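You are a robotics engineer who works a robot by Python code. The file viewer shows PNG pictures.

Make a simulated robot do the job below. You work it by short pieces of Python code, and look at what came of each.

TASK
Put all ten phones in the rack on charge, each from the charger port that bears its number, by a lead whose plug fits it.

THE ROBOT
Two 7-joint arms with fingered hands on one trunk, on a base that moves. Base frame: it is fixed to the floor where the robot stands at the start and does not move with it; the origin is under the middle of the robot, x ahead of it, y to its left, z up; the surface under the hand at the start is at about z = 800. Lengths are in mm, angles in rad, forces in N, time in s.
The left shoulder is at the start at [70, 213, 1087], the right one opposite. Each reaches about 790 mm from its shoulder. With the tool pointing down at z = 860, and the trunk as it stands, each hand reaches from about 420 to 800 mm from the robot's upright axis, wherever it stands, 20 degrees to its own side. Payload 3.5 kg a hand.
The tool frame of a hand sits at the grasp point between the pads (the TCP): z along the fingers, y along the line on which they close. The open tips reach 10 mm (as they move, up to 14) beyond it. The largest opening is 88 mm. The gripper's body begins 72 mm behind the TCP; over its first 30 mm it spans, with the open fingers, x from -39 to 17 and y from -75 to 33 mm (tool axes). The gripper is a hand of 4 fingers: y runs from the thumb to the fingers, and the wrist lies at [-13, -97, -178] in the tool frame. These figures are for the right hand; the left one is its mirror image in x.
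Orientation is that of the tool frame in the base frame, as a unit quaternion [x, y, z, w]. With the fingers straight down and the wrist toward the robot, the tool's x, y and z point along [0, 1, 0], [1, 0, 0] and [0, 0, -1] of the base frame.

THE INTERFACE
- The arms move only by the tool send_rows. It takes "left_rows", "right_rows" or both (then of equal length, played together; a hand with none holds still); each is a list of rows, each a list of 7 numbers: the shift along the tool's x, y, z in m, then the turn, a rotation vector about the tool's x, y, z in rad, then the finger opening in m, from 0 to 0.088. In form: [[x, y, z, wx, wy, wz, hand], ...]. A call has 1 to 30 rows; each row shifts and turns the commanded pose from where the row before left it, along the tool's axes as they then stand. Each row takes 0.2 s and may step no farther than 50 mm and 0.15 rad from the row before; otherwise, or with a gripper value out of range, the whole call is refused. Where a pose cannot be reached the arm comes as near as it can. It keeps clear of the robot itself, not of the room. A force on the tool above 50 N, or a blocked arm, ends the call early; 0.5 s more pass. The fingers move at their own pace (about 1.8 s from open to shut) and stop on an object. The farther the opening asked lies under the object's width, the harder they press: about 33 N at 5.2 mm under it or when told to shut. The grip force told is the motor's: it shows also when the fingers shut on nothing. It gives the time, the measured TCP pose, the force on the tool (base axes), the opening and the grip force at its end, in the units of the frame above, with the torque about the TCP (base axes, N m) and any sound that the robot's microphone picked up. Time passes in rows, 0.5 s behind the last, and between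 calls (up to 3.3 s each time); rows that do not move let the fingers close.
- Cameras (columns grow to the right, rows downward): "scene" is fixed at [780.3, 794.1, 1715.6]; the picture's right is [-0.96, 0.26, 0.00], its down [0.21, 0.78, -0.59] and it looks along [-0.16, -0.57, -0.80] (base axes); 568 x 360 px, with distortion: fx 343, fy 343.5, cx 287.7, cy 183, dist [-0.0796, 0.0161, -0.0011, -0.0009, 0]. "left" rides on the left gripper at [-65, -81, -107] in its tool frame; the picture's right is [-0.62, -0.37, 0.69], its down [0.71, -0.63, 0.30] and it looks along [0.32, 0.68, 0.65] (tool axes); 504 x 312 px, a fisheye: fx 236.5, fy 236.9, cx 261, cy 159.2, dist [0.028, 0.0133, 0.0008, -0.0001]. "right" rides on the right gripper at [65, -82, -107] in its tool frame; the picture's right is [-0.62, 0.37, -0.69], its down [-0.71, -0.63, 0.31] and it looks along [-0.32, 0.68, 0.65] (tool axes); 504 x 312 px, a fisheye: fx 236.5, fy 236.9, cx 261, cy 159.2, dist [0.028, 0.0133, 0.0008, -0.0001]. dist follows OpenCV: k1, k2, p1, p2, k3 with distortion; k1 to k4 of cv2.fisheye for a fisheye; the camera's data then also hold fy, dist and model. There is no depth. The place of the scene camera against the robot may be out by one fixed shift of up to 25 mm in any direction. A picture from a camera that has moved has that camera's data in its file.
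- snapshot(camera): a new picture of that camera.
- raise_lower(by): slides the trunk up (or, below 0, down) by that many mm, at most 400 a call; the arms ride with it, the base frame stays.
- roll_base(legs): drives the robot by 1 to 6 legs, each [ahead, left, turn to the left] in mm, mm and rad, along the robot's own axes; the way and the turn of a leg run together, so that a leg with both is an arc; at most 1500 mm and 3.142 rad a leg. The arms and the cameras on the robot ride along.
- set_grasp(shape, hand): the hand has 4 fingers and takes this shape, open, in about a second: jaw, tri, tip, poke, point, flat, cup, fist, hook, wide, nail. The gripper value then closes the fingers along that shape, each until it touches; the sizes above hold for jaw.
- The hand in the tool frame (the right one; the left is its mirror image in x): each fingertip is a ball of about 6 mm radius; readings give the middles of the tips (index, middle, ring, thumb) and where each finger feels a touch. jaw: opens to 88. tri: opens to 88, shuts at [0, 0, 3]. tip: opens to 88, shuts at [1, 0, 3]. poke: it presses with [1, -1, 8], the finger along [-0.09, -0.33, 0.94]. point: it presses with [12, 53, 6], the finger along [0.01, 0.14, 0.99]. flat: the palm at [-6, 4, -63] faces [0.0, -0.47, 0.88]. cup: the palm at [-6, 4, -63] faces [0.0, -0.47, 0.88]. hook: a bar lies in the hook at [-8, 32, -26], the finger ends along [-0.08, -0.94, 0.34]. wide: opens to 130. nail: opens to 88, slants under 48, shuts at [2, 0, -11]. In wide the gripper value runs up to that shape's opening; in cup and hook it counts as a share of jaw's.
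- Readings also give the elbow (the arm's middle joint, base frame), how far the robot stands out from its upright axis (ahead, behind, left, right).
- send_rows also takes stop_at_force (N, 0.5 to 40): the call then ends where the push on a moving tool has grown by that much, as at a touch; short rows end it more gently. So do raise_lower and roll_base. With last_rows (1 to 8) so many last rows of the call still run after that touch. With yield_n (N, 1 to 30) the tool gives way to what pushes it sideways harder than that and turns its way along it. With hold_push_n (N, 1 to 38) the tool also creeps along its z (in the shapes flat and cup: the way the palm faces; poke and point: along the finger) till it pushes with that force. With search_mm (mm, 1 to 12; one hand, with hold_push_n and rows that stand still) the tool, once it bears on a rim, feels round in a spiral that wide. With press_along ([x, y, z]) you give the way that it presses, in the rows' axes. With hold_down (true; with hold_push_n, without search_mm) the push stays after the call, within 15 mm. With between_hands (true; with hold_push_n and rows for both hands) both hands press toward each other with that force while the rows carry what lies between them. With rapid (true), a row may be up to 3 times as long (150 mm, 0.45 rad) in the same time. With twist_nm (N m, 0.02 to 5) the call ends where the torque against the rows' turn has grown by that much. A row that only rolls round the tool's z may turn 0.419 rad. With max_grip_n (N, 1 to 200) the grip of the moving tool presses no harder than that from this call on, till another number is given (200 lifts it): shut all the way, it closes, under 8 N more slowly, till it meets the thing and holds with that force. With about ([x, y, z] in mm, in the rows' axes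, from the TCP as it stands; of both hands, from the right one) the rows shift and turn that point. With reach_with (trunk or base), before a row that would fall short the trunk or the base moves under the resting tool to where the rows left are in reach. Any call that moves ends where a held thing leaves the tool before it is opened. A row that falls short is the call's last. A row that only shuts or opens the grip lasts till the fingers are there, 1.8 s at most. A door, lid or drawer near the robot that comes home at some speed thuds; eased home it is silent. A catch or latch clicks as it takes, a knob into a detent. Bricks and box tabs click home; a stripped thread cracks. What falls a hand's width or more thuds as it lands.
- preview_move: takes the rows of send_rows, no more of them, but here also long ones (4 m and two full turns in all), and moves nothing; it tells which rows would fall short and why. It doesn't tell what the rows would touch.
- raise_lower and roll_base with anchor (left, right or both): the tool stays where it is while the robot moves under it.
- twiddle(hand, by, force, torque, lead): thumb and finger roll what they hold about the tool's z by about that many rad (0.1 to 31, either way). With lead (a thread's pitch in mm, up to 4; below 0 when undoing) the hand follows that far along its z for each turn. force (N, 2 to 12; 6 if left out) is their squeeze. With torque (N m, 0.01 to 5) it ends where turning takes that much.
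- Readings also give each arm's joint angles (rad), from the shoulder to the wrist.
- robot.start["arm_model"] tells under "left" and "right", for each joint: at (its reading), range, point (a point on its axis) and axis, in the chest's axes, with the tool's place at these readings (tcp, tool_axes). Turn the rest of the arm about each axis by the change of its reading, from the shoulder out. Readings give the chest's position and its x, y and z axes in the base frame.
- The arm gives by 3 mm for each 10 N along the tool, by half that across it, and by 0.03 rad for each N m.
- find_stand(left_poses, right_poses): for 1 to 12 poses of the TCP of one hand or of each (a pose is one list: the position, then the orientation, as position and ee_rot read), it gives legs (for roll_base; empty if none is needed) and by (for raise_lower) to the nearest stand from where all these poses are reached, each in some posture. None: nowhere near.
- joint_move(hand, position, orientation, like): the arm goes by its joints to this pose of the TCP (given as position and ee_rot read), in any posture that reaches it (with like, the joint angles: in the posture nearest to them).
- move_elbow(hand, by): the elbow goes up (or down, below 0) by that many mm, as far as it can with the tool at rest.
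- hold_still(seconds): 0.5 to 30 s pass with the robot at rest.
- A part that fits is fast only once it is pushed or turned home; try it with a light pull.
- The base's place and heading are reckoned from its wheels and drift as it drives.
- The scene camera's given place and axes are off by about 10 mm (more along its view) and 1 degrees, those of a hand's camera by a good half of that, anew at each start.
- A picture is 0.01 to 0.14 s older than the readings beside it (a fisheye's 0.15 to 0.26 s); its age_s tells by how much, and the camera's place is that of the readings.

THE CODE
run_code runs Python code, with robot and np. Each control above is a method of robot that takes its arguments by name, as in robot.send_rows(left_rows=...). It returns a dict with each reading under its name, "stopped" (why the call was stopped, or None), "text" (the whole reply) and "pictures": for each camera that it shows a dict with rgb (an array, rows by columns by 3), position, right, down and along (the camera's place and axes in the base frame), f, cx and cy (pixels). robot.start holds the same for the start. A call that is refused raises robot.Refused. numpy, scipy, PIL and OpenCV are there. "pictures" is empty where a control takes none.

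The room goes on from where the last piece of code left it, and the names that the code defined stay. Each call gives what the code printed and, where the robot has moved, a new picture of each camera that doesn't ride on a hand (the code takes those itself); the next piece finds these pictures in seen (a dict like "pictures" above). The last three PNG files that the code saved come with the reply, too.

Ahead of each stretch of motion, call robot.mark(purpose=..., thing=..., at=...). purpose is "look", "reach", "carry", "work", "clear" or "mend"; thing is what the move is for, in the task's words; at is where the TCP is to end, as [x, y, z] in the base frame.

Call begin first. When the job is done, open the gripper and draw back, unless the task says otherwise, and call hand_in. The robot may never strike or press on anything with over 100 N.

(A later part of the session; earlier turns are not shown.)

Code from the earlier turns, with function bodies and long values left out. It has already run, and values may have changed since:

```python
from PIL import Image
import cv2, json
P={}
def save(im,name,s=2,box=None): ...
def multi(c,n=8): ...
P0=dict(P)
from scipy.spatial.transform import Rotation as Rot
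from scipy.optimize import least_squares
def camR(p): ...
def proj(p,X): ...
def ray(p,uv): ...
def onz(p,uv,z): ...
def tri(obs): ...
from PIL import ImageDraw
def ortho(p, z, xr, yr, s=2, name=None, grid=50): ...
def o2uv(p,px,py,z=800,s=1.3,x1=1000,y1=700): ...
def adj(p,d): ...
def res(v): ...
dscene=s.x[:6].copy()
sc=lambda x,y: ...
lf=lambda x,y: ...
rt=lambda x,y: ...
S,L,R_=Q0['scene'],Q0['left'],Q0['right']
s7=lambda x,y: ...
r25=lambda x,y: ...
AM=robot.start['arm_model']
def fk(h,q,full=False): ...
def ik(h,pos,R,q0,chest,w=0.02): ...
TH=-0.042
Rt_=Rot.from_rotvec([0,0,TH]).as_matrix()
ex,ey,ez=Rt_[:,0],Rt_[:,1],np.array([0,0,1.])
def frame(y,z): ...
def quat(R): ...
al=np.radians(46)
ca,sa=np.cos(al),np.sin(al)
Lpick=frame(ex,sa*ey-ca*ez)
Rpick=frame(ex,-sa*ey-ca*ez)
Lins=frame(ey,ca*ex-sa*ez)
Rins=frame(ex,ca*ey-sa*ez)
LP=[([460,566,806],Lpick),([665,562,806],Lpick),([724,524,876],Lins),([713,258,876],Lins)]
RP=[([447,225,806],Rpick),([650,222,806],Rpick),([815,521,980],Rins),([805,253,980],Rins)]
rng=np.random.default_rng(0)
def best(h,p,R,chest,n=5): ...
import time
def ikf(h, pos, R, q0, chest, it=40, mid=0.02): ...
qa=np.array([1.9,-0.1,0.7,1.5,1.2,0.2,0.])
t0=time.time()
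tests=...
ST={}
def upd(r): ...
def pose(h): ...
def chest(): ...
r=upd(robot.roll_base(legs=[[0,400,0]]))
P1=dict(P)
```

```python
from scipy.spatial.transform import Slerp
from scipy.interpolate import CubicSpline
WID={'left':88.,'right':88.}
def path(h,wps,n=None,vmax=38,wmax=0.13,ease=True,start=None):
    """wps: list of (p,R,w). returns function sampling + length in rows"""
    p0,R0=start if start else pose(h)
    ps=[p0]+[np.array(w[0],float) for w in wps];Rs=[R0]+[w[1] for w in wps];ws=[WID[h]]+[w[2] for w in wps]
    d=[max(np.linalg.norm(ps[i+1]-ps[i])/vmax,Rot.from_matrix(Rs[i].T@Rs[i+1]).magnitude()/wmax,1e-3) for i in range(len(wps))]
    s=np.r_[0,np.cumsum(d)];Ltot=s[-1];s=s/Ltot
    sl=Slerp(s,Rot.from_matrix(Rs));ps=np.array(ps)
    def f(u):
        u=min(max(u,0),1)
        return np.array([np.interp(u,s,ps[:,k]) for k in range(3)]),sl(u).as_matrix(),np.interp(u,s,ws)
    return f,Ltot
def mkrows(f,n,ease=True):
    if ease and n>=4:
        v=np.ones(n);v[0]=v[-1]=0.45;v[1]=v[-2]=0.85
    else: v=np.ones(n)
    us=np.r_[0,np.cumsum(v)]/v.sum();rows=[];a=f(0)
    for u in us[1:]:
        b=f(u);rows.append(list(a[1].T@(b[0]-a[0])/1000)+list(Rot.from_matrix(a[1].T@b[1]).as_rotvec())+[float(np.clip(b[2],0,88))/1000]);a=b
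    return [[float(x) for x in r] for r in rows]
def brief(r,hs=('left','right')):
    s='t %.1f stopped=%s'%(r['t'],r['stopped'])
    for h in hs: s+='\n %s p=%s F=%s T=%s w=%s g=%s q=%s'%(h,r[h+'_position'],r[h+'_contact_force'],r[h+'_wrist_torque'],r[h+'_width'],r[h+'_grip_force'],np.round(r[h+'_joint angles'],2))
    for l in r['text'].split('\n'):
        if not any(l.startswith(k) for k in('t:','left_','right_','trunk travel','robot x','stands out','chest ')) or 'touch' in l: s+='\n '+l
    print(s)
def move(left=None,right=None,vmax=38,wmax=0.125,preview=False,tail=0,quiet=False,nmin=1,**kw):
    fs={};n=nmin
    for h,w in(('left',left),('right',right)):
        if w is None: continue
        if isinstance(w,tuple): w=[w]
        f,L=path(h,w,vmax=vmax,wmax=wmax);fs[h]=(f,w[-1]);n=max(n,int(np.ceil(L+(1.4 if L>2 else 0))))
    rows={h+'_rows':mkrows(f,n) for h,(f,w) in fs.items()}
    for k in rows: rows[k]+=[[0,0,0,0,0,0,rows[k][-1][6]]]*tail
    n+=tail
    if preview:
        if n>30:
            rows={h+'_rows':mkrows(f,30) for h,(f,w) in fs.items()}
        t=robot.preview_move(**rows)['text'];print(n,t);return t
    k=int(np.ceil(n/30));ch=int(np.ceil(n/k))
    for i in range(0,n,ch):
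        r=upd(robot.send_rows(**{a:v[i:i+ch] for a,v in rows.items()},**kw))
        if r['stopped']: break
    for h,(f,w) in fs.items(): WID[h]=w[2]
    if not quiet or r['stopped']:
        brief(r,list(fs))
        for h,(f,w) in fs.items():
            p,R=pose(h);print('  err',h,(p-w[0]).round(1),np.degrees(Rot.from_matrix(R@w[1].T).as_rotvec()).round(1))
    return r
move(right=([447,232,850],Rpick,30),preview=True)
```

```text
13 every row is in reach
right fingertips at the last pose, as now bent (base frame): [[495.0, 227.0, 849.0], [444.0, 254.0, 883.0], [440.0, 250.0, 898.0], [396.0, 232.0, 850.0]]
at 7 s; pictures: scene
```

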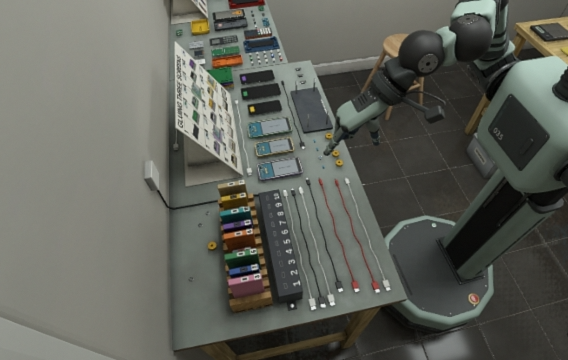

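```python
DB=[]
def snap(h,n=4):
    p=multi(h,n)
    if h!='scene':
        p['tcp']=pose(h);p['hand']=h;p['tips']=np.array(ST[h+'_fingertips']);p['w']=ST[h+'_width'];p['base']=ST['robot x, y, heading']
    p['id']=len(DB);p['t']=ST['t'];DB.append(p);return p
robot.mark(purpose='reach',thing='white lead, phone plug',at=[447,232,850])
Rh=frame(ex,-np.sin(.4)*ey-np.cos(.4)*ez)
move(right=([505,320,1020],Rh,50),tail=1)
a=snap('right')
move(right=([447,232,850],Rpick,28),tail=2)
b=snap('right');print(ST['right_fingertips'])
save(a,'a.png',2.5);save(b,'b.png',2.5);save(b,'c.png',7,(170,130,330,280))
```

```text
t 9.6 stopped=None
 right p=[505.1, 317.9, 1020.8] F=[0.0, -0.1, -0.3] T=[0.02, 0.01, 0.01] w=49.8 g=0.1 q=[ 2.42 -0.11  0.83  1.81  1.13 -0.1   0.05]
 right joints allow a turn about the tool's z of: [0.349, -3.142]
  err right [ 0.1 -2.1  0.8] [ 0.   0.2 -0.3]
t 11.4 stopped=None
 right p=[445.5, 234.1, 849.4] F=[0.3, -0.3, 0.6] T=[-0.01, -0.05, 0.03] w=27.4 g=0.1 q=[ 1.89 -0.39  0.53  1.85  1.35  0.19  0.36]
 right joints allow a turn about the tool's z of: [0.0, -2.618]
  err right [-1.5  2.1 -0.6] [ 0.  -0.4  0.2]
[[1.2, 19.7, -10.0], [-8.4, -2.8, -39.7], [-20.3, -5.3, -47.4], [0.2, -20.7, -10.5]]
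at 11 s; pictures: scene, a.png, b.png, c.png
```

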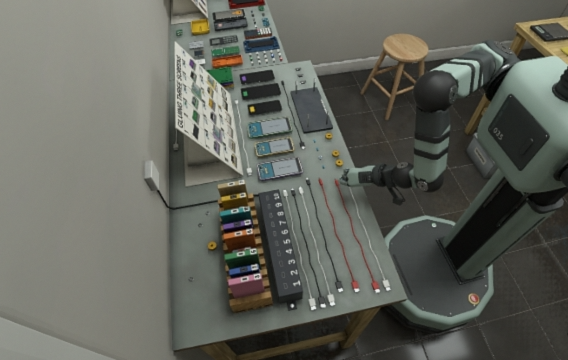

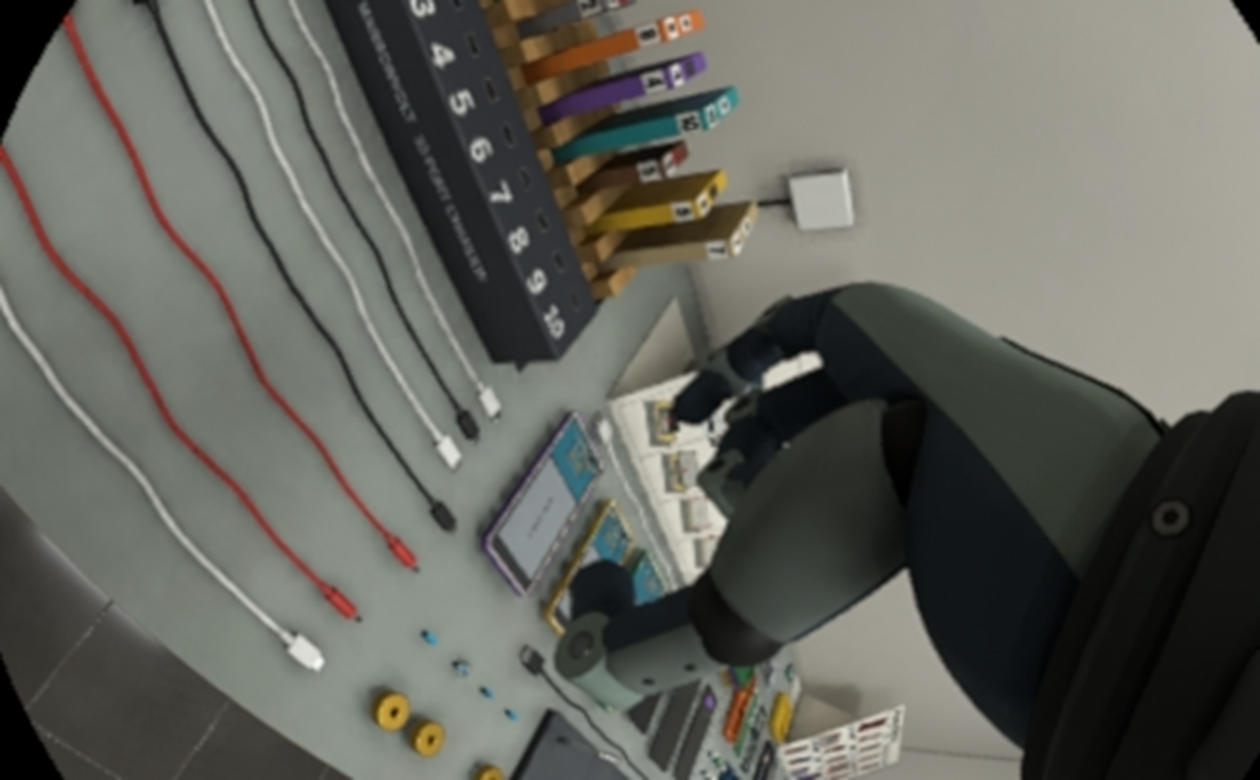

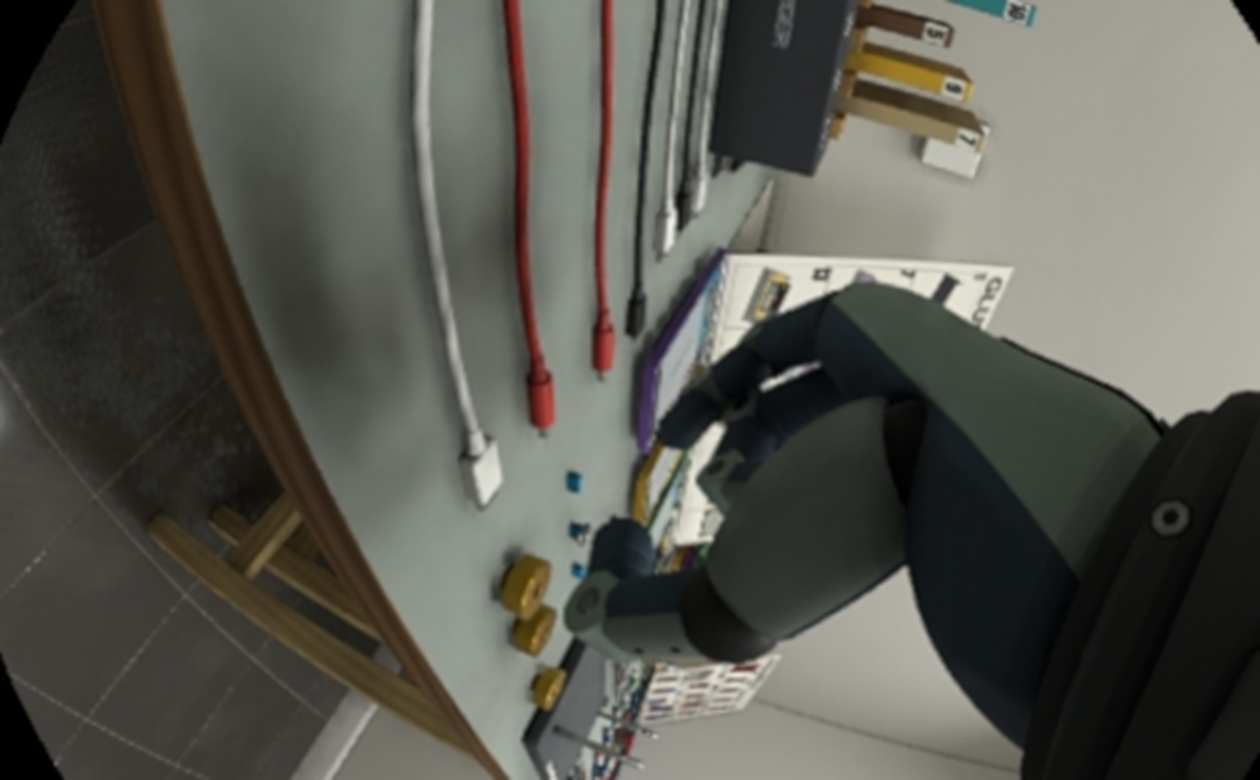

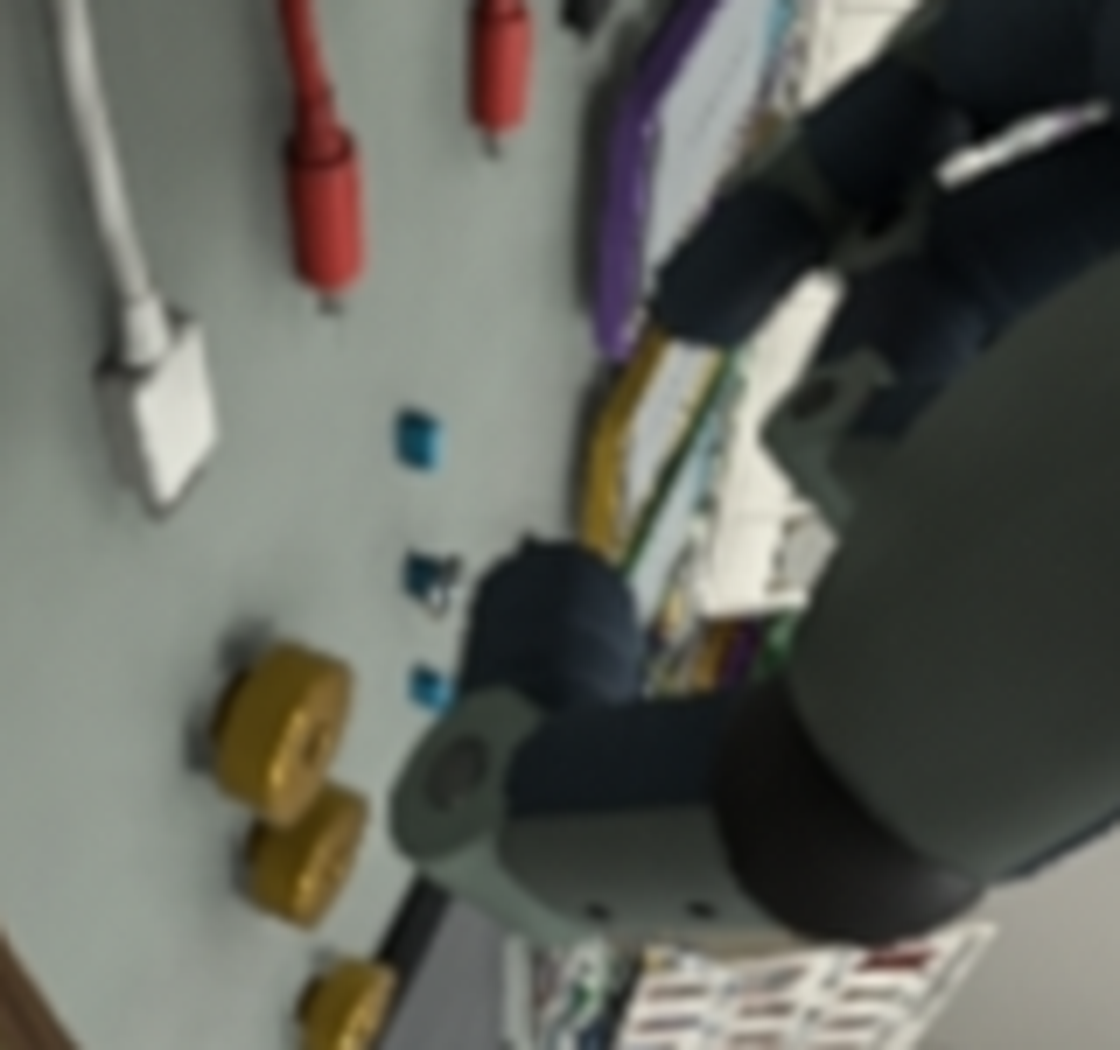

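```python
r=upd(robot.set_grasp(shape='tip',hand='right'));WID['right']=88
r=upd(robot.set_grasp(shape='tip',hand='left'));WID['left']=88
print(ST['right_position'])
move(right=([447,228,835],Rpick,26),tail=1,nmin=6)
print(ST['right_fingertips'])
c=snap('right')
save(c,'a.png',7,(170,130,330,280))
def view(p,X,half=40,s=12,pts=(),lines=(),name=None,gamma=1,label=None):
    uv=proj(p,np.array(X,float)) if len(X)==3 else np.array(X,float)
    x0,y0=int(round(uv[0]-half)),int(round(uv[1]-half))
    im=np.asarray(p['rgb'],np.float32)
    M=np.array([[1/s,0,x0+0.5/s-0.5],[0,1/s,y0+0.5/s-0.5]])
    o=cv2.warpAffine(im,M,(int(2*half*s),int(2*half*s)),flags=cv2.INTER_CUBIC|cv2.WARP_INVERSE_MAP)
    o=255*(np.clip(o,0,255)/255)**gamma
    I=Image.fromarray(o.astype(np.uint8));D=ImageDraw.Draw(I)
    T=lambda q:((q[0]-x0+0.5)*s-0.5,(q[1]-y0+0.5)*s-0.5)
    for k in range(int(np.ceil(x0/10))*10,x0+2*half,10): D.line([T((k,0))[0],0,T((k,0))[0],6],fill=(255,255,0));D.text((T((k,0))[0]-8,7),str(k),fill=(255,255,0))
    for k in range(int(np.ceil(y0/10))*10,y0+2*half,10): D.line([0,T((0,k))[1],6,T((0,k))[1]],fill=(255,255,0));D.text((8,T((0,k))[1]-5),str(k),fill=(255,255,0))
    for q in pts:
        a=T(proj(p,np.array(q,float)) if len(q)==3 else q);D.line([a[0]-4,a[1],a[0]+4,a[1]],fill=(255,0,255));D.line([a[0],a[1]-4,a[0],a[1]+4],fill=(255,0,255))
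    for l in lines:
        col=(0,255,0)
        if isinstance(l,tuple): l,col=l
        D.line([T(q) for q in proj(p,np.array(l,float))],fill=col)
    if label: D.text((30,I.height-14),label,fill=(0,255,255))
    if name: I.save(name)
    return I
def tile(Is,name,cols=None):
    cols=cols or len(Is);w=max(i.width for i in Is);h=max(i.height for i in Is)
    O=Image.new('RGB',(w*cols,h*int(np.ceil(len(Is)/cols))))
    for k,i in enumerate(Is): O.paste(i,((k%cols)*w,(k//cols)*h))
    O.save(name)
save(multi('scene',4),'b.png',8,(320,140,440,230))
```

```text
[445.6, 234.0, 849.7]
t 15.4 stopped=None
 right p=[446.5, 226.8, 835.5] F=[-0.5, 0.2, 0.7] T=[-0.02, 0.02, 0.01] w=29.1 g=0.0 q=[ 1.85 -0.39  0.5   1.82  1.33  0.21  0.35]
 right joints allow a turn about the tool's z of: [0.175, -2.618]
  err right [-0.5 -1.2  0.5] [-0.3  0.4  0.3]
[[0.1, 17.8, 3.4], [-8.3, -3.2, -39.0], [-21.3, -5.9, -45.7], [-0.4, -19.7, 1.9]]
at 15 s; pictures: scene, a.png, b.png
```

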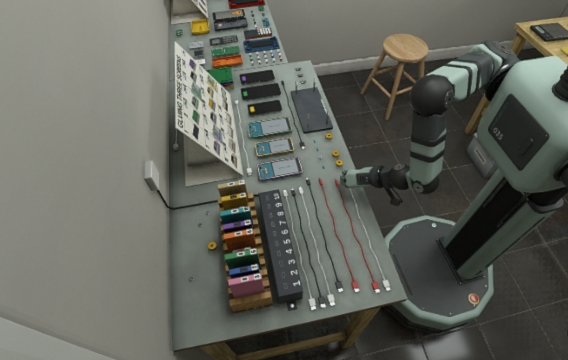

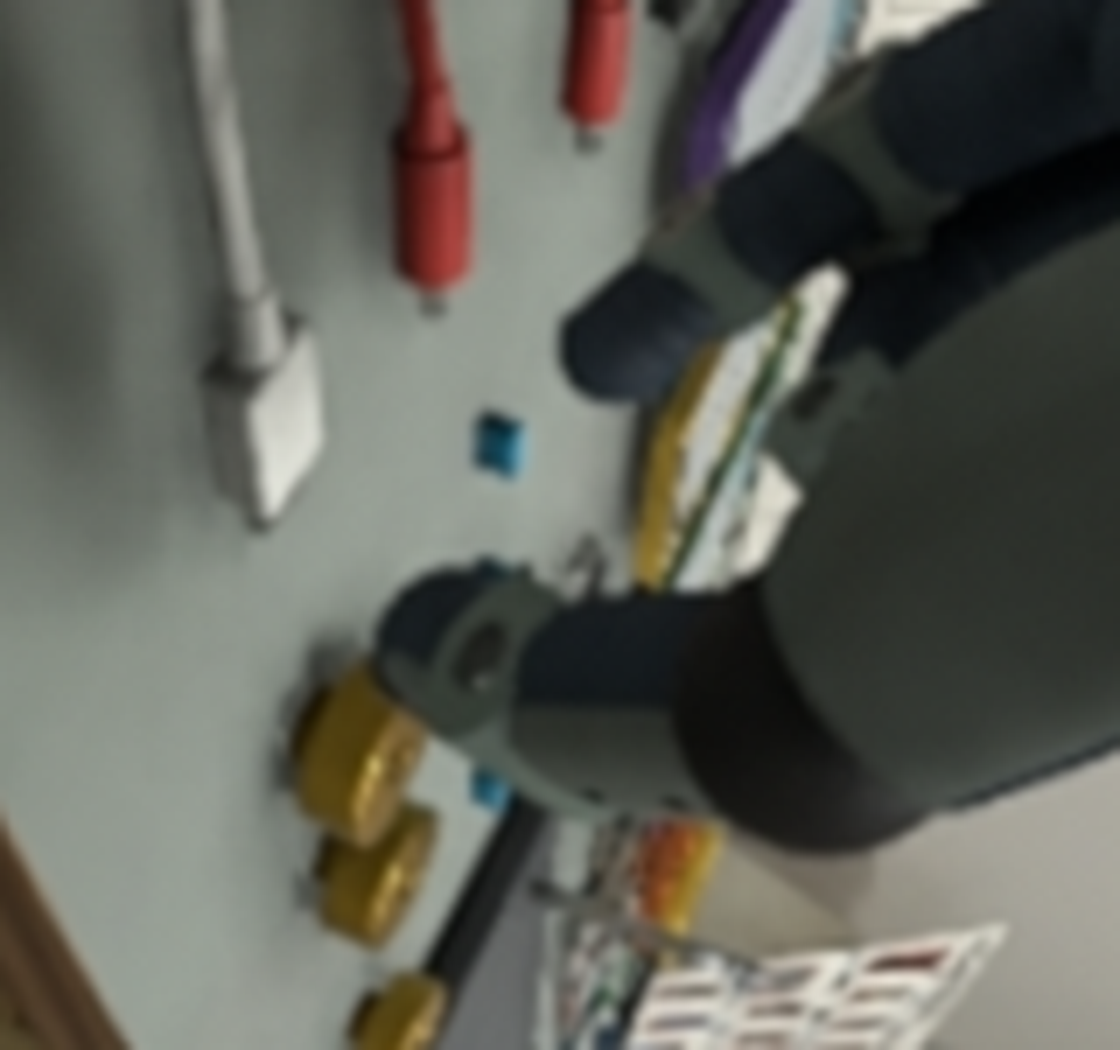

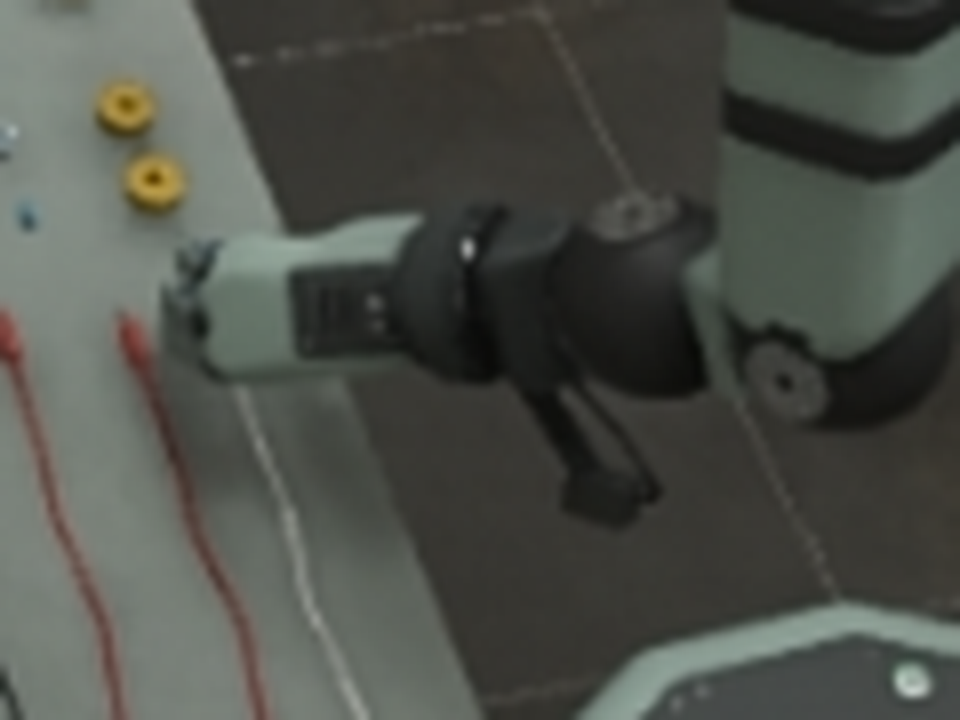

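```python
# attach tcp info to early pictures
def att(p,h,pos,q,stand):
    p['tcp']=(np.array(pos,float),Rot.from_quat(q).as_matrix());p['hand']=h;p['stand']=stand;p['id']=len(DB);DB.append(p)
for p in DB: p['stand']=1
att(P0['left'],'left',robot.start['left_position'],robot.start['left_ee_rot'],0)
att(P0['right'],'right',robot.start['right_position'],robot.start['right_ee_rot'],0)
att(P1['left'],'left',[375.8, 817.1, 1285.0],[0.706, 0.708, 0.0, 0.0],1)
att(P1['right'],'right',[559.7, 414.4, 1219.6],[0.706, 0.708, -0.001, 0.0],1)
for p in DB:
    t,R=p['tcp'];print(p['id'],p['hand'],R.T@(p['position']-t),(R.T@camR(p).T).T.ravel())
def patch(p,X,u,v,hw,res):
    g=np.arange(-hw,hw+1e-6,res);U,V=np.meshgrid(g,g)
    W=X+U[...,None]*u+V[...,None]*v
    uv=proj(p,W).astype(np.float32);H,Wd=p['rgb'].shape[:2]
    ok=(uv[...,0].min()>1)&(uv[...,1].min()>1)&(uv[...,0].max()<Wd-2)&(uv[...,1].max()<H-2)
    return cv2.remap(np.asarray(p['rgb'],np.float32),uv[...,0],uv[...,1],cv2.INTER_CUBIC),ok
FT={}
for k in range(10): FT['n%d'%(k+1)]=dict(X=np.array([724.6,524.6,863.])-ey*29.7*k-ex*26,u=-ey,v=-ex,hw=13)
bl=np.array([765,115,805.]);bt=np.array([916.8,110.6,1058]);bv=(bt-bl)-ey*((bt-bl)@ey);bv/=np.linalg.norm(bv)
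for i,(a_,b_) in enumerate([(40,35),(40,120),(35,210),(110,35),(110,120),(175,35),(175,120),(105,210),(250,40),(330,40),(250,130),(330,130),(40,270)]): FT['b%d'%i]=dict(X=bl-ey*a_+bv*b_,u=-ey,v=-bv,hw=28)
for k,X in dict(d1=[448.7,151.5,814],d2=[446.9,110,814],d3=[443.7,27,814]).items(): FT[k]=dict(X=np.array(X,float),u=-ey,v=-ex,hw=12)
for k,X in dict(pc1=[695,115,808],pc2=[685,20,808],pc3=[690,-70,808]).items(): FT[k]=dict(X=np.array(X,float),u=-ey,v=-ex,hw=28)
FT['wb']=dict(X=np.array([1000,184,975.]),u=-ey,v=-ez,hw=42)
for k,X in dict(A1=[665,566,808],A3=[615,567,808],A5=[541,550,808],A6=[490,566,808],A7=[460,568,808],s1=[650,221,806],s3=[600,223,806],s4=[569,195,806],s5=[530,208,805],s6=[478,222,805],s7=[446,225,806]).items(): FT[k]=dict(X=np.array(X,float),u=-ey,v=-ex,hw=16)
Is=[]
for k in ['n3','n9','b0','b2','d1','pc1','wb','s7','A5']:
    f=FT[k]
    for p in DB:
        im,ok=patch(p,f['X'],f['u'],f['v'],f['hw']*1.5,f['hw']*3/110);Is.append(Image.fromarray(np.clip(im,0,255).astype(np.uint8)))
tile(Is,'a.png',len(DB))
```

```text
0 right [  64.135  -81.691 -108.143] [-0.618  0.371 -0.693 -0.717 -0.628  0.303 -0.323  0.684  0.654]
1 right [  64.212  -79.718 -106.1  ] [-0.621  0.37  -0.692 -0.715 -0.628  0.306 -0.322  0.684  0.654]
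2 right [  65.694  -80.554 -106.174] [-0.62   0.367 -0.693 -0.714 -0.63   0.305 -0.325  0.684  0.653]
3 left [ -64.531  -81.02  -106.389] [-0.62  -0.364  0.695  0.713 -0.632  0.304  0.328  0.684  0.651]
4 right [  66.663  -80.357 -106.681] [-0.621  0.367 -0.693 -0.714 -0.631  0.305 -0.325  0.684  0.653]
5 left [ -64.173  -80.282 -105.4  ] [-0.621 -0.37   0.691  0.714 -0.631  0.304  0.323  0.682  0.656]
6 right [  64.779  -80.867 -106.177] [-0.62   0.37  -0.692 -0.714 -0.631  0.303 -0.325  0.682  0.655]
at 15 s; pictures: a.png
```

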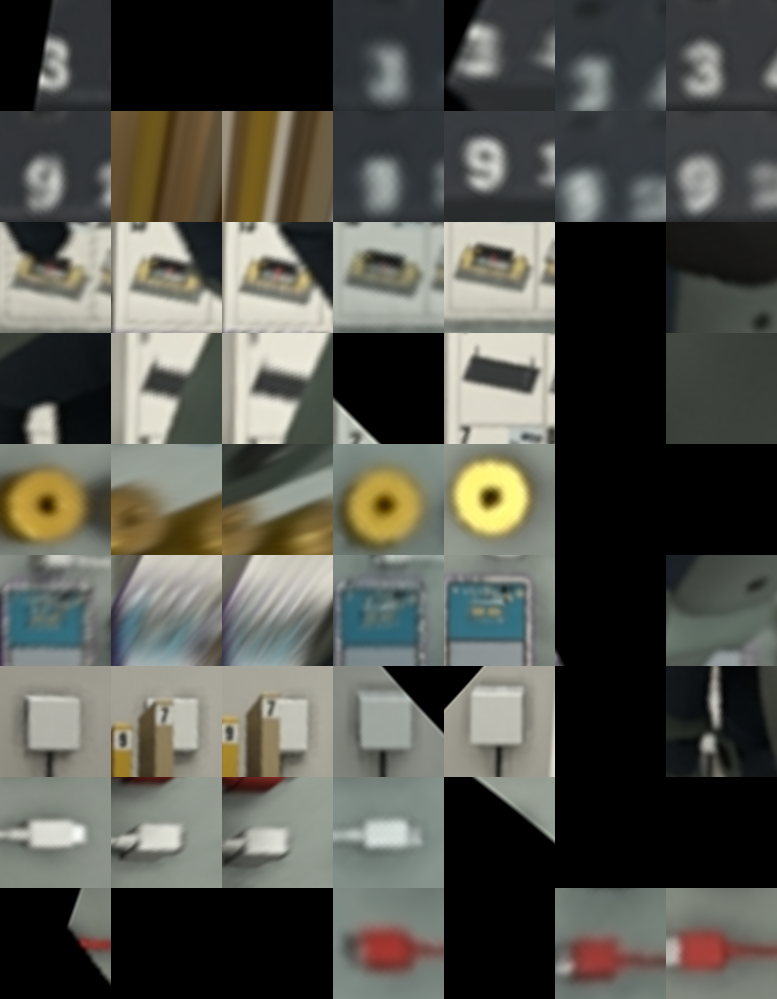

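```python
MNT={'left':np.zeros(6),'right':np.zeros(6)}
def cam(p,m=None,sd=None,e=None):
    """corrected camera (in the frame of the stand's own readings unless sd given)"""
    if 'hand' not in p: return adj(p,dscene)
    m=MNT[p['hand']] if m is None else m
    C=camR(p);q=dict(p)
    pos=p['position']+C.T@m[:3]; Ct=C.T@Rot.from_rotvec(m[3:]).as_matrix()
    if e is not None: pos=pos+e[:3];Ct=Rot.from_rotvec(e[3:]).as_matrix()@Ct
    if sd is not None:
        Rz=Rot.from_rotvec([0,0,sd[2]]).as_matrix();c0=np.array([700,400,0.]);pos=Rz@(pos-c0)+c0+np.array([sd[0],sd[1],0]);Ct=Rz@Ct
    q['position']=pos;q['right'],q['down'],q['along']=Ct.T;return q
def gray(im): return cv2.cvtColor(im.astype(np.float32),cv2.COLOR_RGB2GRAY)
def resol(p,f):
    a=proj(p,np.array([f['X'],f['X']+f['u'],f['X']+f['v']]));return np.linalg.svd(a[1:]-a[0])[1][-1]
def subpk(r):
    j,i=np.unravel_index(r.argmax(),r.shape)
    if not(0<j<r.shape[0]-1 and 0<i<r.shape[1]-1): return None
    dx=(r[j,i-1]-r[j,i+1])/2/(r[j,i-1]-2*r[j,i]+r[j,i+1]);dy=(r[j-1,i]-r[j+1,i])/2/(r[j-1,i]-2*r[j,i]+r[j+1,i])
    return i+dx,j+dy,r[j,i]
def matchf(f,cams,srch=10,thr=0.85):
    res_=f['hw']/20;n=int(srch/res_);obs={}
    c=[]
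    for i,p in cams.items():
        im,ok=patch(p,f['X'],f['u'],f['v'],f['hw'],res_)
        nrm=np.cross(f['u'],f['v']);d=p['position']-f['X'];cs=abs(nrm@d)/np.linalg.norm(d)
        if ok and cs>0.35: c.append((resol(p,f),i))
    c.sort(reverse=True);bestobs={}
    for _,ri in c[:3]:
        T=cv2.GaussianBlur(patch(cams[ri],f['X'],f['u'],f['v'],f['hw'],res_)[0],(0,0),1.0)
        obs={ri:proj(cams[ri],f['X'])}
        for _,i in c:
            if i==ri: continue
            I=cv2.GaussianBlur(patch(cams[i],f['X'],f['u'],f['v'],f['hw']+n*res_,res_)[0],(0,0),1.0)
            k=subpk(cv2.matchTemplate(I,T,cv2.TM_CCOEFF_NORMED))
            if k and k[2]>thr: obs[i]=proj(cams[i],f['X']+f['u']*(k[0]-n)*res_+f['v']*(k[1]-n)*res_)
        if len(obs)>len(bestobs): bestobs=obs
    return bestobs
SD={0:np.zeros(3),1:np.zeros(3)};EP={}
def run_ba(ids,fix=1,extra=None,sig=(0.5,0.0015),it=1,srch=10,feats=None):
  global dscene
  for _ in range(it):
    cams={i:cam(DB[i],sd=SD[DB[i]['stand']],e=EP.get(i)) for i in ids};cams['s']=adj(P0['scene'],dscene)
    O={k:matchf(f,cams,srch) for k,f in FT.items() if feats is None or k in feats};O={k:o for k,o in O.items() if len(o)>=2}
    ks=list(O);sts=[s for s in sorted({DB[i]['stand'] for i in ids}) if s!=fix]
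    def unpack(v):
        m={'left':v[:6],'right':v[6:12]};ds=v[12:18];o=18;sd=dict(SD)
        for s in sts: sd[s]=v[o:o+3];o+=3
        e={i:v[o+6*j:o+6*j+6] for j,i in enumerate(ids)};o+=6*len(ids)
        return m,ds,sd,e,v[o:].reshape(-1,3)
    byc={i:[(j,O[k][i]) for j,k in enumerate(ks) if i in O[k]] for i in list(ids)+['s']}
    def res(v):
        m,ds,sd,e,X=unpack(v);r=[]
        for i,L in byc.items():
            if not L: continue
            c=adj(P0['scene'],ds) if i=='s' else cam(DB[i],m[DB[i]['hand']],sd[DB[i]['stand']],e[i])
            d=(proj(c,X[[j for j,_ in L]])-np.array([u for _,u in L])).ravel()/0.25
            r.append(np.sign(d)*np.sqrt(2*(np.sqrt(1+d*d)-1)))
        for h in m: r+=[m[h][:3]/4,m[h][3:]/0.008]
        r+=[ds[:3]/20,ds[3:]/0.015]
        for s in sts: r+=[sd[s][:2]/10,sd[s][2:]/0.01]
        for i in ids: r+=[e[i][:3]/sig[0],e[i][3:]/sig[1]]
        r.append(((X-np.array([FT[k]['X'] for k in ks]))/30).ravel())
        if extra: r.append(extra(m,dict(zip(ks,X))))
        return np.concatenate(r)
    v0=np.r_[MNT['left'],MNT['right'],dscene,np.concatenate([SD[s] for s in sts]) if sts else [],np.concatenate([EP.get(i,np.zeros(6)) for i in ids]),np.concatenate([FT[k]['X'] for k in ks])]
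    s=least_squares(res,v0,x_scale='jac',max_nfev=30)
    m,dscene,sd,e,X=unpack(s.x);MNT.update(m);SD.update(sd);EP.update(e)
    for k,x in zip(ks,X): FT[k]['X']=x
    cov=np.linalg.inv(s.jac.T@s.jac)
  print('cost',s.cost,'n',len(s.fun)-len(v0),{i:len(L) for i,L in byc.items()})
  print('MNT',MNT,'\nsd',np.sqrt(np.diag(cov))[:12]);print('scene',dscene,SD)
  for i in ids: print(i,EP[i][:3].round(2),(EP[i][3:]*1000).round(1))
  return O
for k in range(10): FT['n%d'%(k+1)]['X']-=ex*4
O=run_ba(list(range(7)),it=3)
for k in O: print(k,FT[k]['X'].round(1),list(O[k]))
```

```text
cost 44.14101419447515 n 294 {0: 17, 1: 2, 2: 1, 3: 28, 4: 25, 5: 17, 6: 23, 's': 34}
MNT {'left': array([-2.773, -1.536, -1.104,  0.002,  0.002, -0.004]), 'right': array([-2.05 ,  2.98 ,  0.49 ,  0.001,  0.013, -0.006])} 
sd [2.452 2.97  2.237 0.004 0.003 0.003 2.066 2.191 2.016 0.003 0.003 0.003]
scene [ 3.153 11.322 -8.718  0.016 -0.012  0.019] {0: array([-3.02 , -2.071, -0.   ]), 1: array([0., 0., 0.])}
0 [-0.08  0.51 -0.53] [1.  0.3 0.1]
1 [0.03 0.1  0.27] [-0.7  0.1  1.5]
2 [-0.09 -0.3   0.04] [ 0.2 -0.3 -1.7]
3 [ 0.03  0.04 -0.09] [0.6 0.4 0.2]
4 [-0.04 -0.05  0.02] [ 0.6  0.1 -0. ]
5 [-0.01 -0.04  0.13] [-0.8 -0.4 -0.2]
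6 [ 0.15 -0.27  0.15] [-1.5 -0.7  0.1]
n1 [698.4 518.5 858.2] [6, 's', 5, 3]
n2 [696.9 488.6 857.8] [6, 's', 3, 5]
n3 [695.7 459.  858.1] [6, 's', 3, 5]
n4 [693.4 434.1 858.3] [0, 6, 4, 's', 3, 5]
n5 [692.6 403.8 858.5] [0, 6, 4, 's', 3, 5]
n6 [692.2 373.7 858.3] [0, 6, 4, 's', 3, 5]
n7 [691.4 343.8 858.5] [0, 4, 6, 's', 3, 5]
n8 [690.7 313.1 858.3] [4, 0, 6, 3, 's', 5]
n9 [689.8 282.7 858.5] [4, 0, 6, 3, 's', 5]
n10 [689.1 252.1 858.4] [4, 0, 6, 3, 's', 5]
b0 [782.2  66.7 831.1] [4, 3, 's']
b1 [825.7  65.9 904.2] [4, 's']
b2 [872.1  69.7 982.8] [4, 's']
b3 [779.5  -3.7 831.1] [4, 3, 's']
b4 [823.4  -4.9 904.4] [4, 's']
b5 [776.9 -70.5 829.8] [4, 0, 6, 's']
b6 [820.5 -70.9 905.5] [4, 6, 's']
b7 [869.5  -1.1 983.5] [4, 's']
b8 [ 776.8 -146.   835.7] [4, 6, 's']
b12 [ 902.1   64.2 1035. ] [4, 's']
d1 [449.5 143.1 810.6] [0, 3]
d2 [447.6 100.  810.6] [0, 3, 's']
d3 [445.2  25.8 810.9] [4, 's']
pc1 [692.1 106.9 808.8] [4, 3, 0]
pc2 [682.2  12.7 809.9] [4, 3, 6]
pc3 [687.9 -77.2 809.8] [4, 3, 6, 's']
wb [971.6 190.1 974.1] [2, 1]
A1 [673.  559.1 803.9] [6, 's', 5, 3]
A3 [617.3 559.1 804.1] [6, 's', 5, 3]
A5 [542.8 542.4 802.6] [6, 5, 's', 3]
A6 [495.8 559.1 802.5] [6, 5, 3, 's']
A7 [462.3 560.  804.6] [6, 5, 3, 's']
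s1 [653.6 214.4 803.1] [4, 0, 3, 's', 5]
s3 [601.7 216.8 803.5] [4, 0, 6, 3, 's', 5]
s4 [566.3 186.7 802.3] [4, 0, 3, 6, 's']
s5 [531.1 203.3 804.8] [0, 4, 3, 6, 's']
s6 [478.3 216.8 803.1] [0, 3, 's']
s7 [446.2 220.2 805. ] [3, 0, 1, 's']
at 15 s; pictures: none, as the robot has not moved
```

```python
def circ(p,X,r):
    d=X-p['position'];d/=np.linalg.norm(d);a=np.cross(d,[0.3,0.5,0.8]);a/=np.linalg.norm(a);b=np.cross(d,a)
    t=np.linspace(0,2*np.pi,30)[:,None];return X+r*(np.cos(t)*a+np.sin(t)*b)
def box(c,R,h):
    s=np.array([[-1,-1,-1],[1,-1,-1],[1,1,-1],[-1,1,-1],[-1,-1,-1],[-1,-1,1],[1,-1,1],[1,-1,-1],[1,-1,1],[1,1,1],[1,1,-1],[1,1,1],[-1,1,1],[-1,1,-1],[-1,1,1],[-1,-1,1]])
    return np.array(c)+(s*np.array(h))@R.T
c=DB[2];t,R=c['tcp'];Is=[]
for q in (c,cam(c)):
    tips=[t+R@x for x in ([0.5,20,2.5],[0,-20,2])]
    Is.append(view(q,(230,195),45,8,lines=[circ(q,x,6) for x in tips]+[box([446.2,220.2,803.3],Rt_,[6,10,3.3])],gamma=0.6))
tile(Is,'a.png')
Is=[]
for i in (0,1,2):
    q=cam(DB[i]);Is.append(view(q,[446.2,220.2,803],20,12,gamma=1))
tile(Is,'b.png')
```

```text
at 15 s; pictures: a.png, b.png
```

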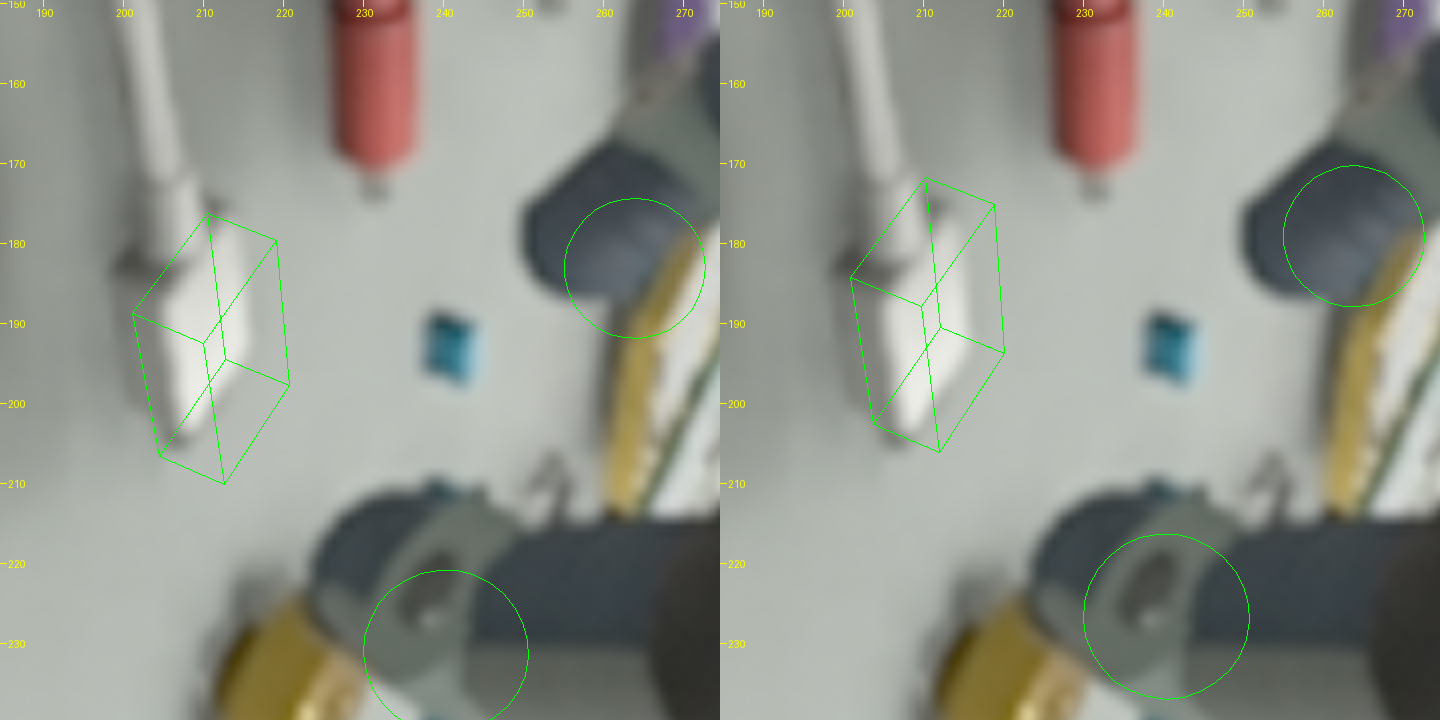

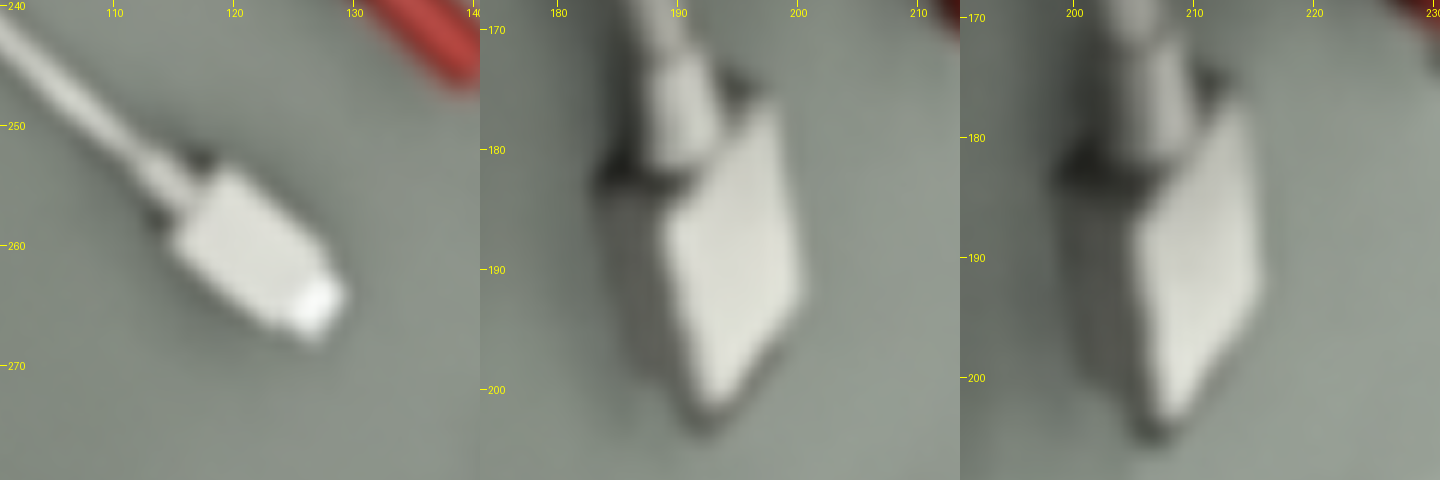

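```python
MAN={'c_nb':{0:(114.6,259.6),1:(188.8,185.7),2:(205.0,187.0)},'c_fb':{0:(119.5,253.3),1:(197.7,175.5),2:(213.8,176.0)},
'c_ff':{0:(127.6,260.3),1:(200.7,192.3),2:(215.9,192.8)},'c_nf':{0:(123.2,266.8),1:(192.5,202.8),2:(207.6,204.6)}}
for k,o in MAN.items():
    X,e=tri([(cam(DB[i]),u) for i,u in o.items()]);print(k,X.round(1),e);FT[k]=dict(X=X,man=o)
_matchf=matchf
def matchf(f,cams,srch=10,thr=0.85):
    if 'man' in f: return {i:np.array(u,float) for i,u in f['man'].items() if i in cams}
    return _matchf(f,cams,srch,thr)
Is=[]
for p in (DB[6],DB[5],DB[0],DB[1]):
    q=cam(p);t,R=p['tcp']
    tips={6:[[0.3,49.5,2],[0.3,-50,1.3]],5:[[0.3,49.5,2],[-0.3,-50,1.5]]}.get(p['id'])
    if tips is None: tips=p['tips'][[0,3]]
    for x in tips:
        x=t+R@np.array(x);Is.append(view(q,x,22,8,lines=[circ(q,x,6)],gamma=0.6))
tile(Is,'a.png',4)
```

```text
c_nb [441.  228.8 803. ] [array([ 0. , -0.1]), array([-0.5,  0.2]), array([0.5, 0. ])]
c_fb [451.9 228.2 803.4] [array([0., 0.]), array([-0.6, -0. ]), array([ 0.6, -0. ])]
c_ff [451.  210.5 803.9] [array([0.1, 0.4]), array([-0.4, -0.7]), array([0.4, 0. ])]
c_nf [439.9 210.3 803.3] [array([0.1, 0.3]), array([-0.4, -0.3]), array([ 0.4, -0.2])]
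at 15 s; pictures: a.png
```

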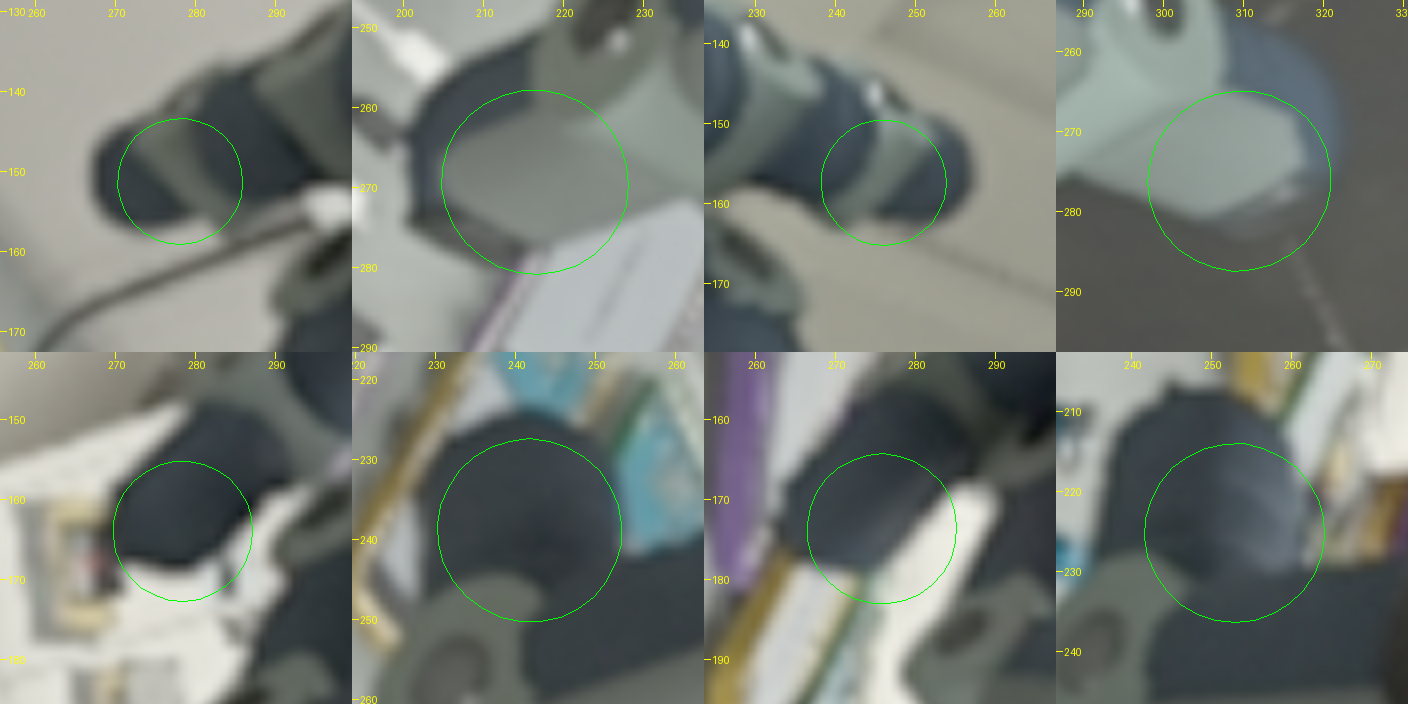

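```python
TIPOBS=[]
def addtip(p,x,off):
    t,R=p['tcp'];X=t+R@np.array(x);TIPOBS.append((p,X,proj(cam(p),X)+np.array(off)))
addtip(DB[6],[0.3,49.5,2],(-3.3,-1));addtip(DB[6],[0.3,-50,1.3],(-4,-3))
addtip(DB[5],[0.3,49.5,2],(3,-1.5));addtip(DB[5],[-0.3,-50,1.5],(1,-4))
addtip(DB[0],DB[0]['tips'][0],(-1,-3.5));addtip(DB[0],DB[0]['tips'][3],(-1.5,-3))
addtip(DB[1],DB[1]['tips'][0],(-3.5,-3.5));addtip(DB[1],DB[1]['tips'][3],(-4,-6))
addtip(DB[2],[0.5,20,2.5],(-5.5,-1));addtip(DB[2],[0,-20,2],(-7,-5))
def extra(m,X):
    return np.concatenate([(proj(cam(p,m[p['hand']]),x)-u)/2.5 for p,x,u in TIPOBS])
O=run_ba(list(range(7)),it=2,extra=extra)
for k in O:
    if k[0] in 'nAsc': print(k,FT[k]['X'].round(1),list(O[k]))
print(extra(MNT,None)*2.5)
```

```text
cost 50.756130297483566 n 336 {0: 21, 1: 5, 2: 5, 3: 28, 4: 25, 5: 17, 6: 23, 's': 34}
MNT {'left': array([-3.735, -1.363, -4.196,  0.003,  0.002, -0.004]), 'right': array([ 0.06 ,  4.157, -2.644,  0.001,  0.012, -0.006])} 
sd [1.089 1.275 1.361 0.004 0.003 0.002 0.649 0.63  1.188 0.003 0.003 0.003]
scene [ 1.559  9.923 -6.062  0.017 -0.011  0.019] {0: array([-2.961, -0.955, -0.   ]), 1: array([0., 0., 0.])}
0 [-0.    0.25 -0.36] [ 0.3  0.1 -0.2]
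1 [-0.42  0.03 -0.15] [-0.3  0.6  1.3]
2 [ 0.27 -0.21  0.23] [ 0.2 -0.5 -1.5]
3 [ 0.05 -0.08 -0.07] [ 0.5  0.3 -0.1]
4 [-0.06  0.07  0.  ] [0.9 0.3 0.2]
5 [ 0.03 -0.09  0.11] [-0.9 -0.4 -0.1]
6 [0.14 0.01 0.22] [-1.1 -0.9  0.3]
n1 [696.3 517.8 862.3] [6, 's', 5, 3]
n2 [694.3 488.  861.8] [6, 's', 3, 5]
n3 [693.1 458.7 862.1] [6, 's', 3, 5]
n4 [690.6 433.8 862.4] [0, 6, 4, 's', 3, 5]
n5 [690.  403.5 862.6] [0, 6, 4, 's', 3, 5]
n6 [689.6 373.5 862.4] [0, 6, 4, 's', 3, 5]
n7 [688.9 344.  862.5] [0, 4, 6, 's', 3, 5]
n8 [688.3 313.1 862.4] [4, 0, 6, 3, 's', 5]
n9 [687.5 282.9 862.5] [4, 0, 6, 3, 's', 5]
n10 [686.7 252.4 862.4] [4, 0, 6, 3, 's', 5]
A1 [671.1 557.7 808.1] [6, 's', 5, 3]
A3 [615.  558.7 808.2] [6, 's', 5, 3]
A5 [540.5 542.1 806.7] [6, 5, 's', 3]
A6 [493.5 559.1 806.6] [6, 5, 3, 's']
A7 [460.4 559.9 808.8] [6, 5, 3, 's']
s1 [651.6 214.9 807.3] [4, 0, 3, 's', 5]
s3 [599.2 217.  807.6] [4, 0, 6, 3, 's', 5]
s4 [563.7 186.8 806.2] [4, 0, 3, 6, 's']
s5 [529.6 203.8 808.7] [0, 4, 3, 6, 's']
s6 [476.1 217.5 807.3] [0, 3, 's']
s7 [444.3 222.1 810.6] [0, 3, 's']
c_nb [439.1 229.9 805.8] [0, 1, 2]
c_fb [450.  229.3 806.2] [0, 1, 2]
c_ff [448.9 211.6 806.8] [0, 1, 2]
c_nf [437.8 211.4 806.2] [0, 1, 2]
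[ 0.334 -0.404  1.075 -1.75  -1.53   1.576 -0.319  1.245 -2.304  1.704 -1.957 -1.048  0.016  1.391  0.377  2.346  2.449 -1.081  3.929  1.576]
at 15 s; pictures: none, as the robot has not moved
```

```python
TIP=np.array([0.5,0,2.5])
def tcp_for(g,R,h='right'): return np.array(g,float)-R@(TIP*np.array([1 if h=='right' else -1,1,1]))
robot.mark(purpose='reach',thing='white lead, phone plug',at=[444,223,808])
move(right=(tcp_for([444,222,812],Rpick),Rpick,25),vmax=10,quiet=True)
r=move(right=(tcp_for([444,222,802],Rpick),Rpick,25),vmax=2,stop_at_force=2.5)
p,R=pose('right');print(p+R@TIP,ST['right_fingertips'])
a=snap('right');view(cam(a),p,40,10,name='a.png',gamma=0.7)
```

```text
t 18.1 stopped=stopped in row 6 (right hand): the force on the tool changed by as much as was asked; the commanded pose now lies on the row's line, as far along as the tool got
 right p=[443.7, 223.1, 810.7] F=[0.5, 0.7, 1.0] T=[0.0, 0.0, -0.03] w=24.8 g=0.0 q=[ 1.76 -0.41  0.44  1.76  1.33  0.23  0.38]
 right joints allow a turn about the tool's z of: [0.0, -2.793]
 stopped in row 6 (right hand): the force on the tool changed by as much as was asked; the commanded pose now lies on the row's line, as far along as the tool got
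  err right [-0.4 -0.3  6.6] [ 0.  -0.1 -0.3]
[443.635 221.651 808.603] [[-0.2, 19.9, 2.8], [-6.7, -3.3, -38.7], [-21.3, -5.9, -45.7], [0.5, -18.8, 3.4]]
at 18 s; pictures: scene, a.png
```

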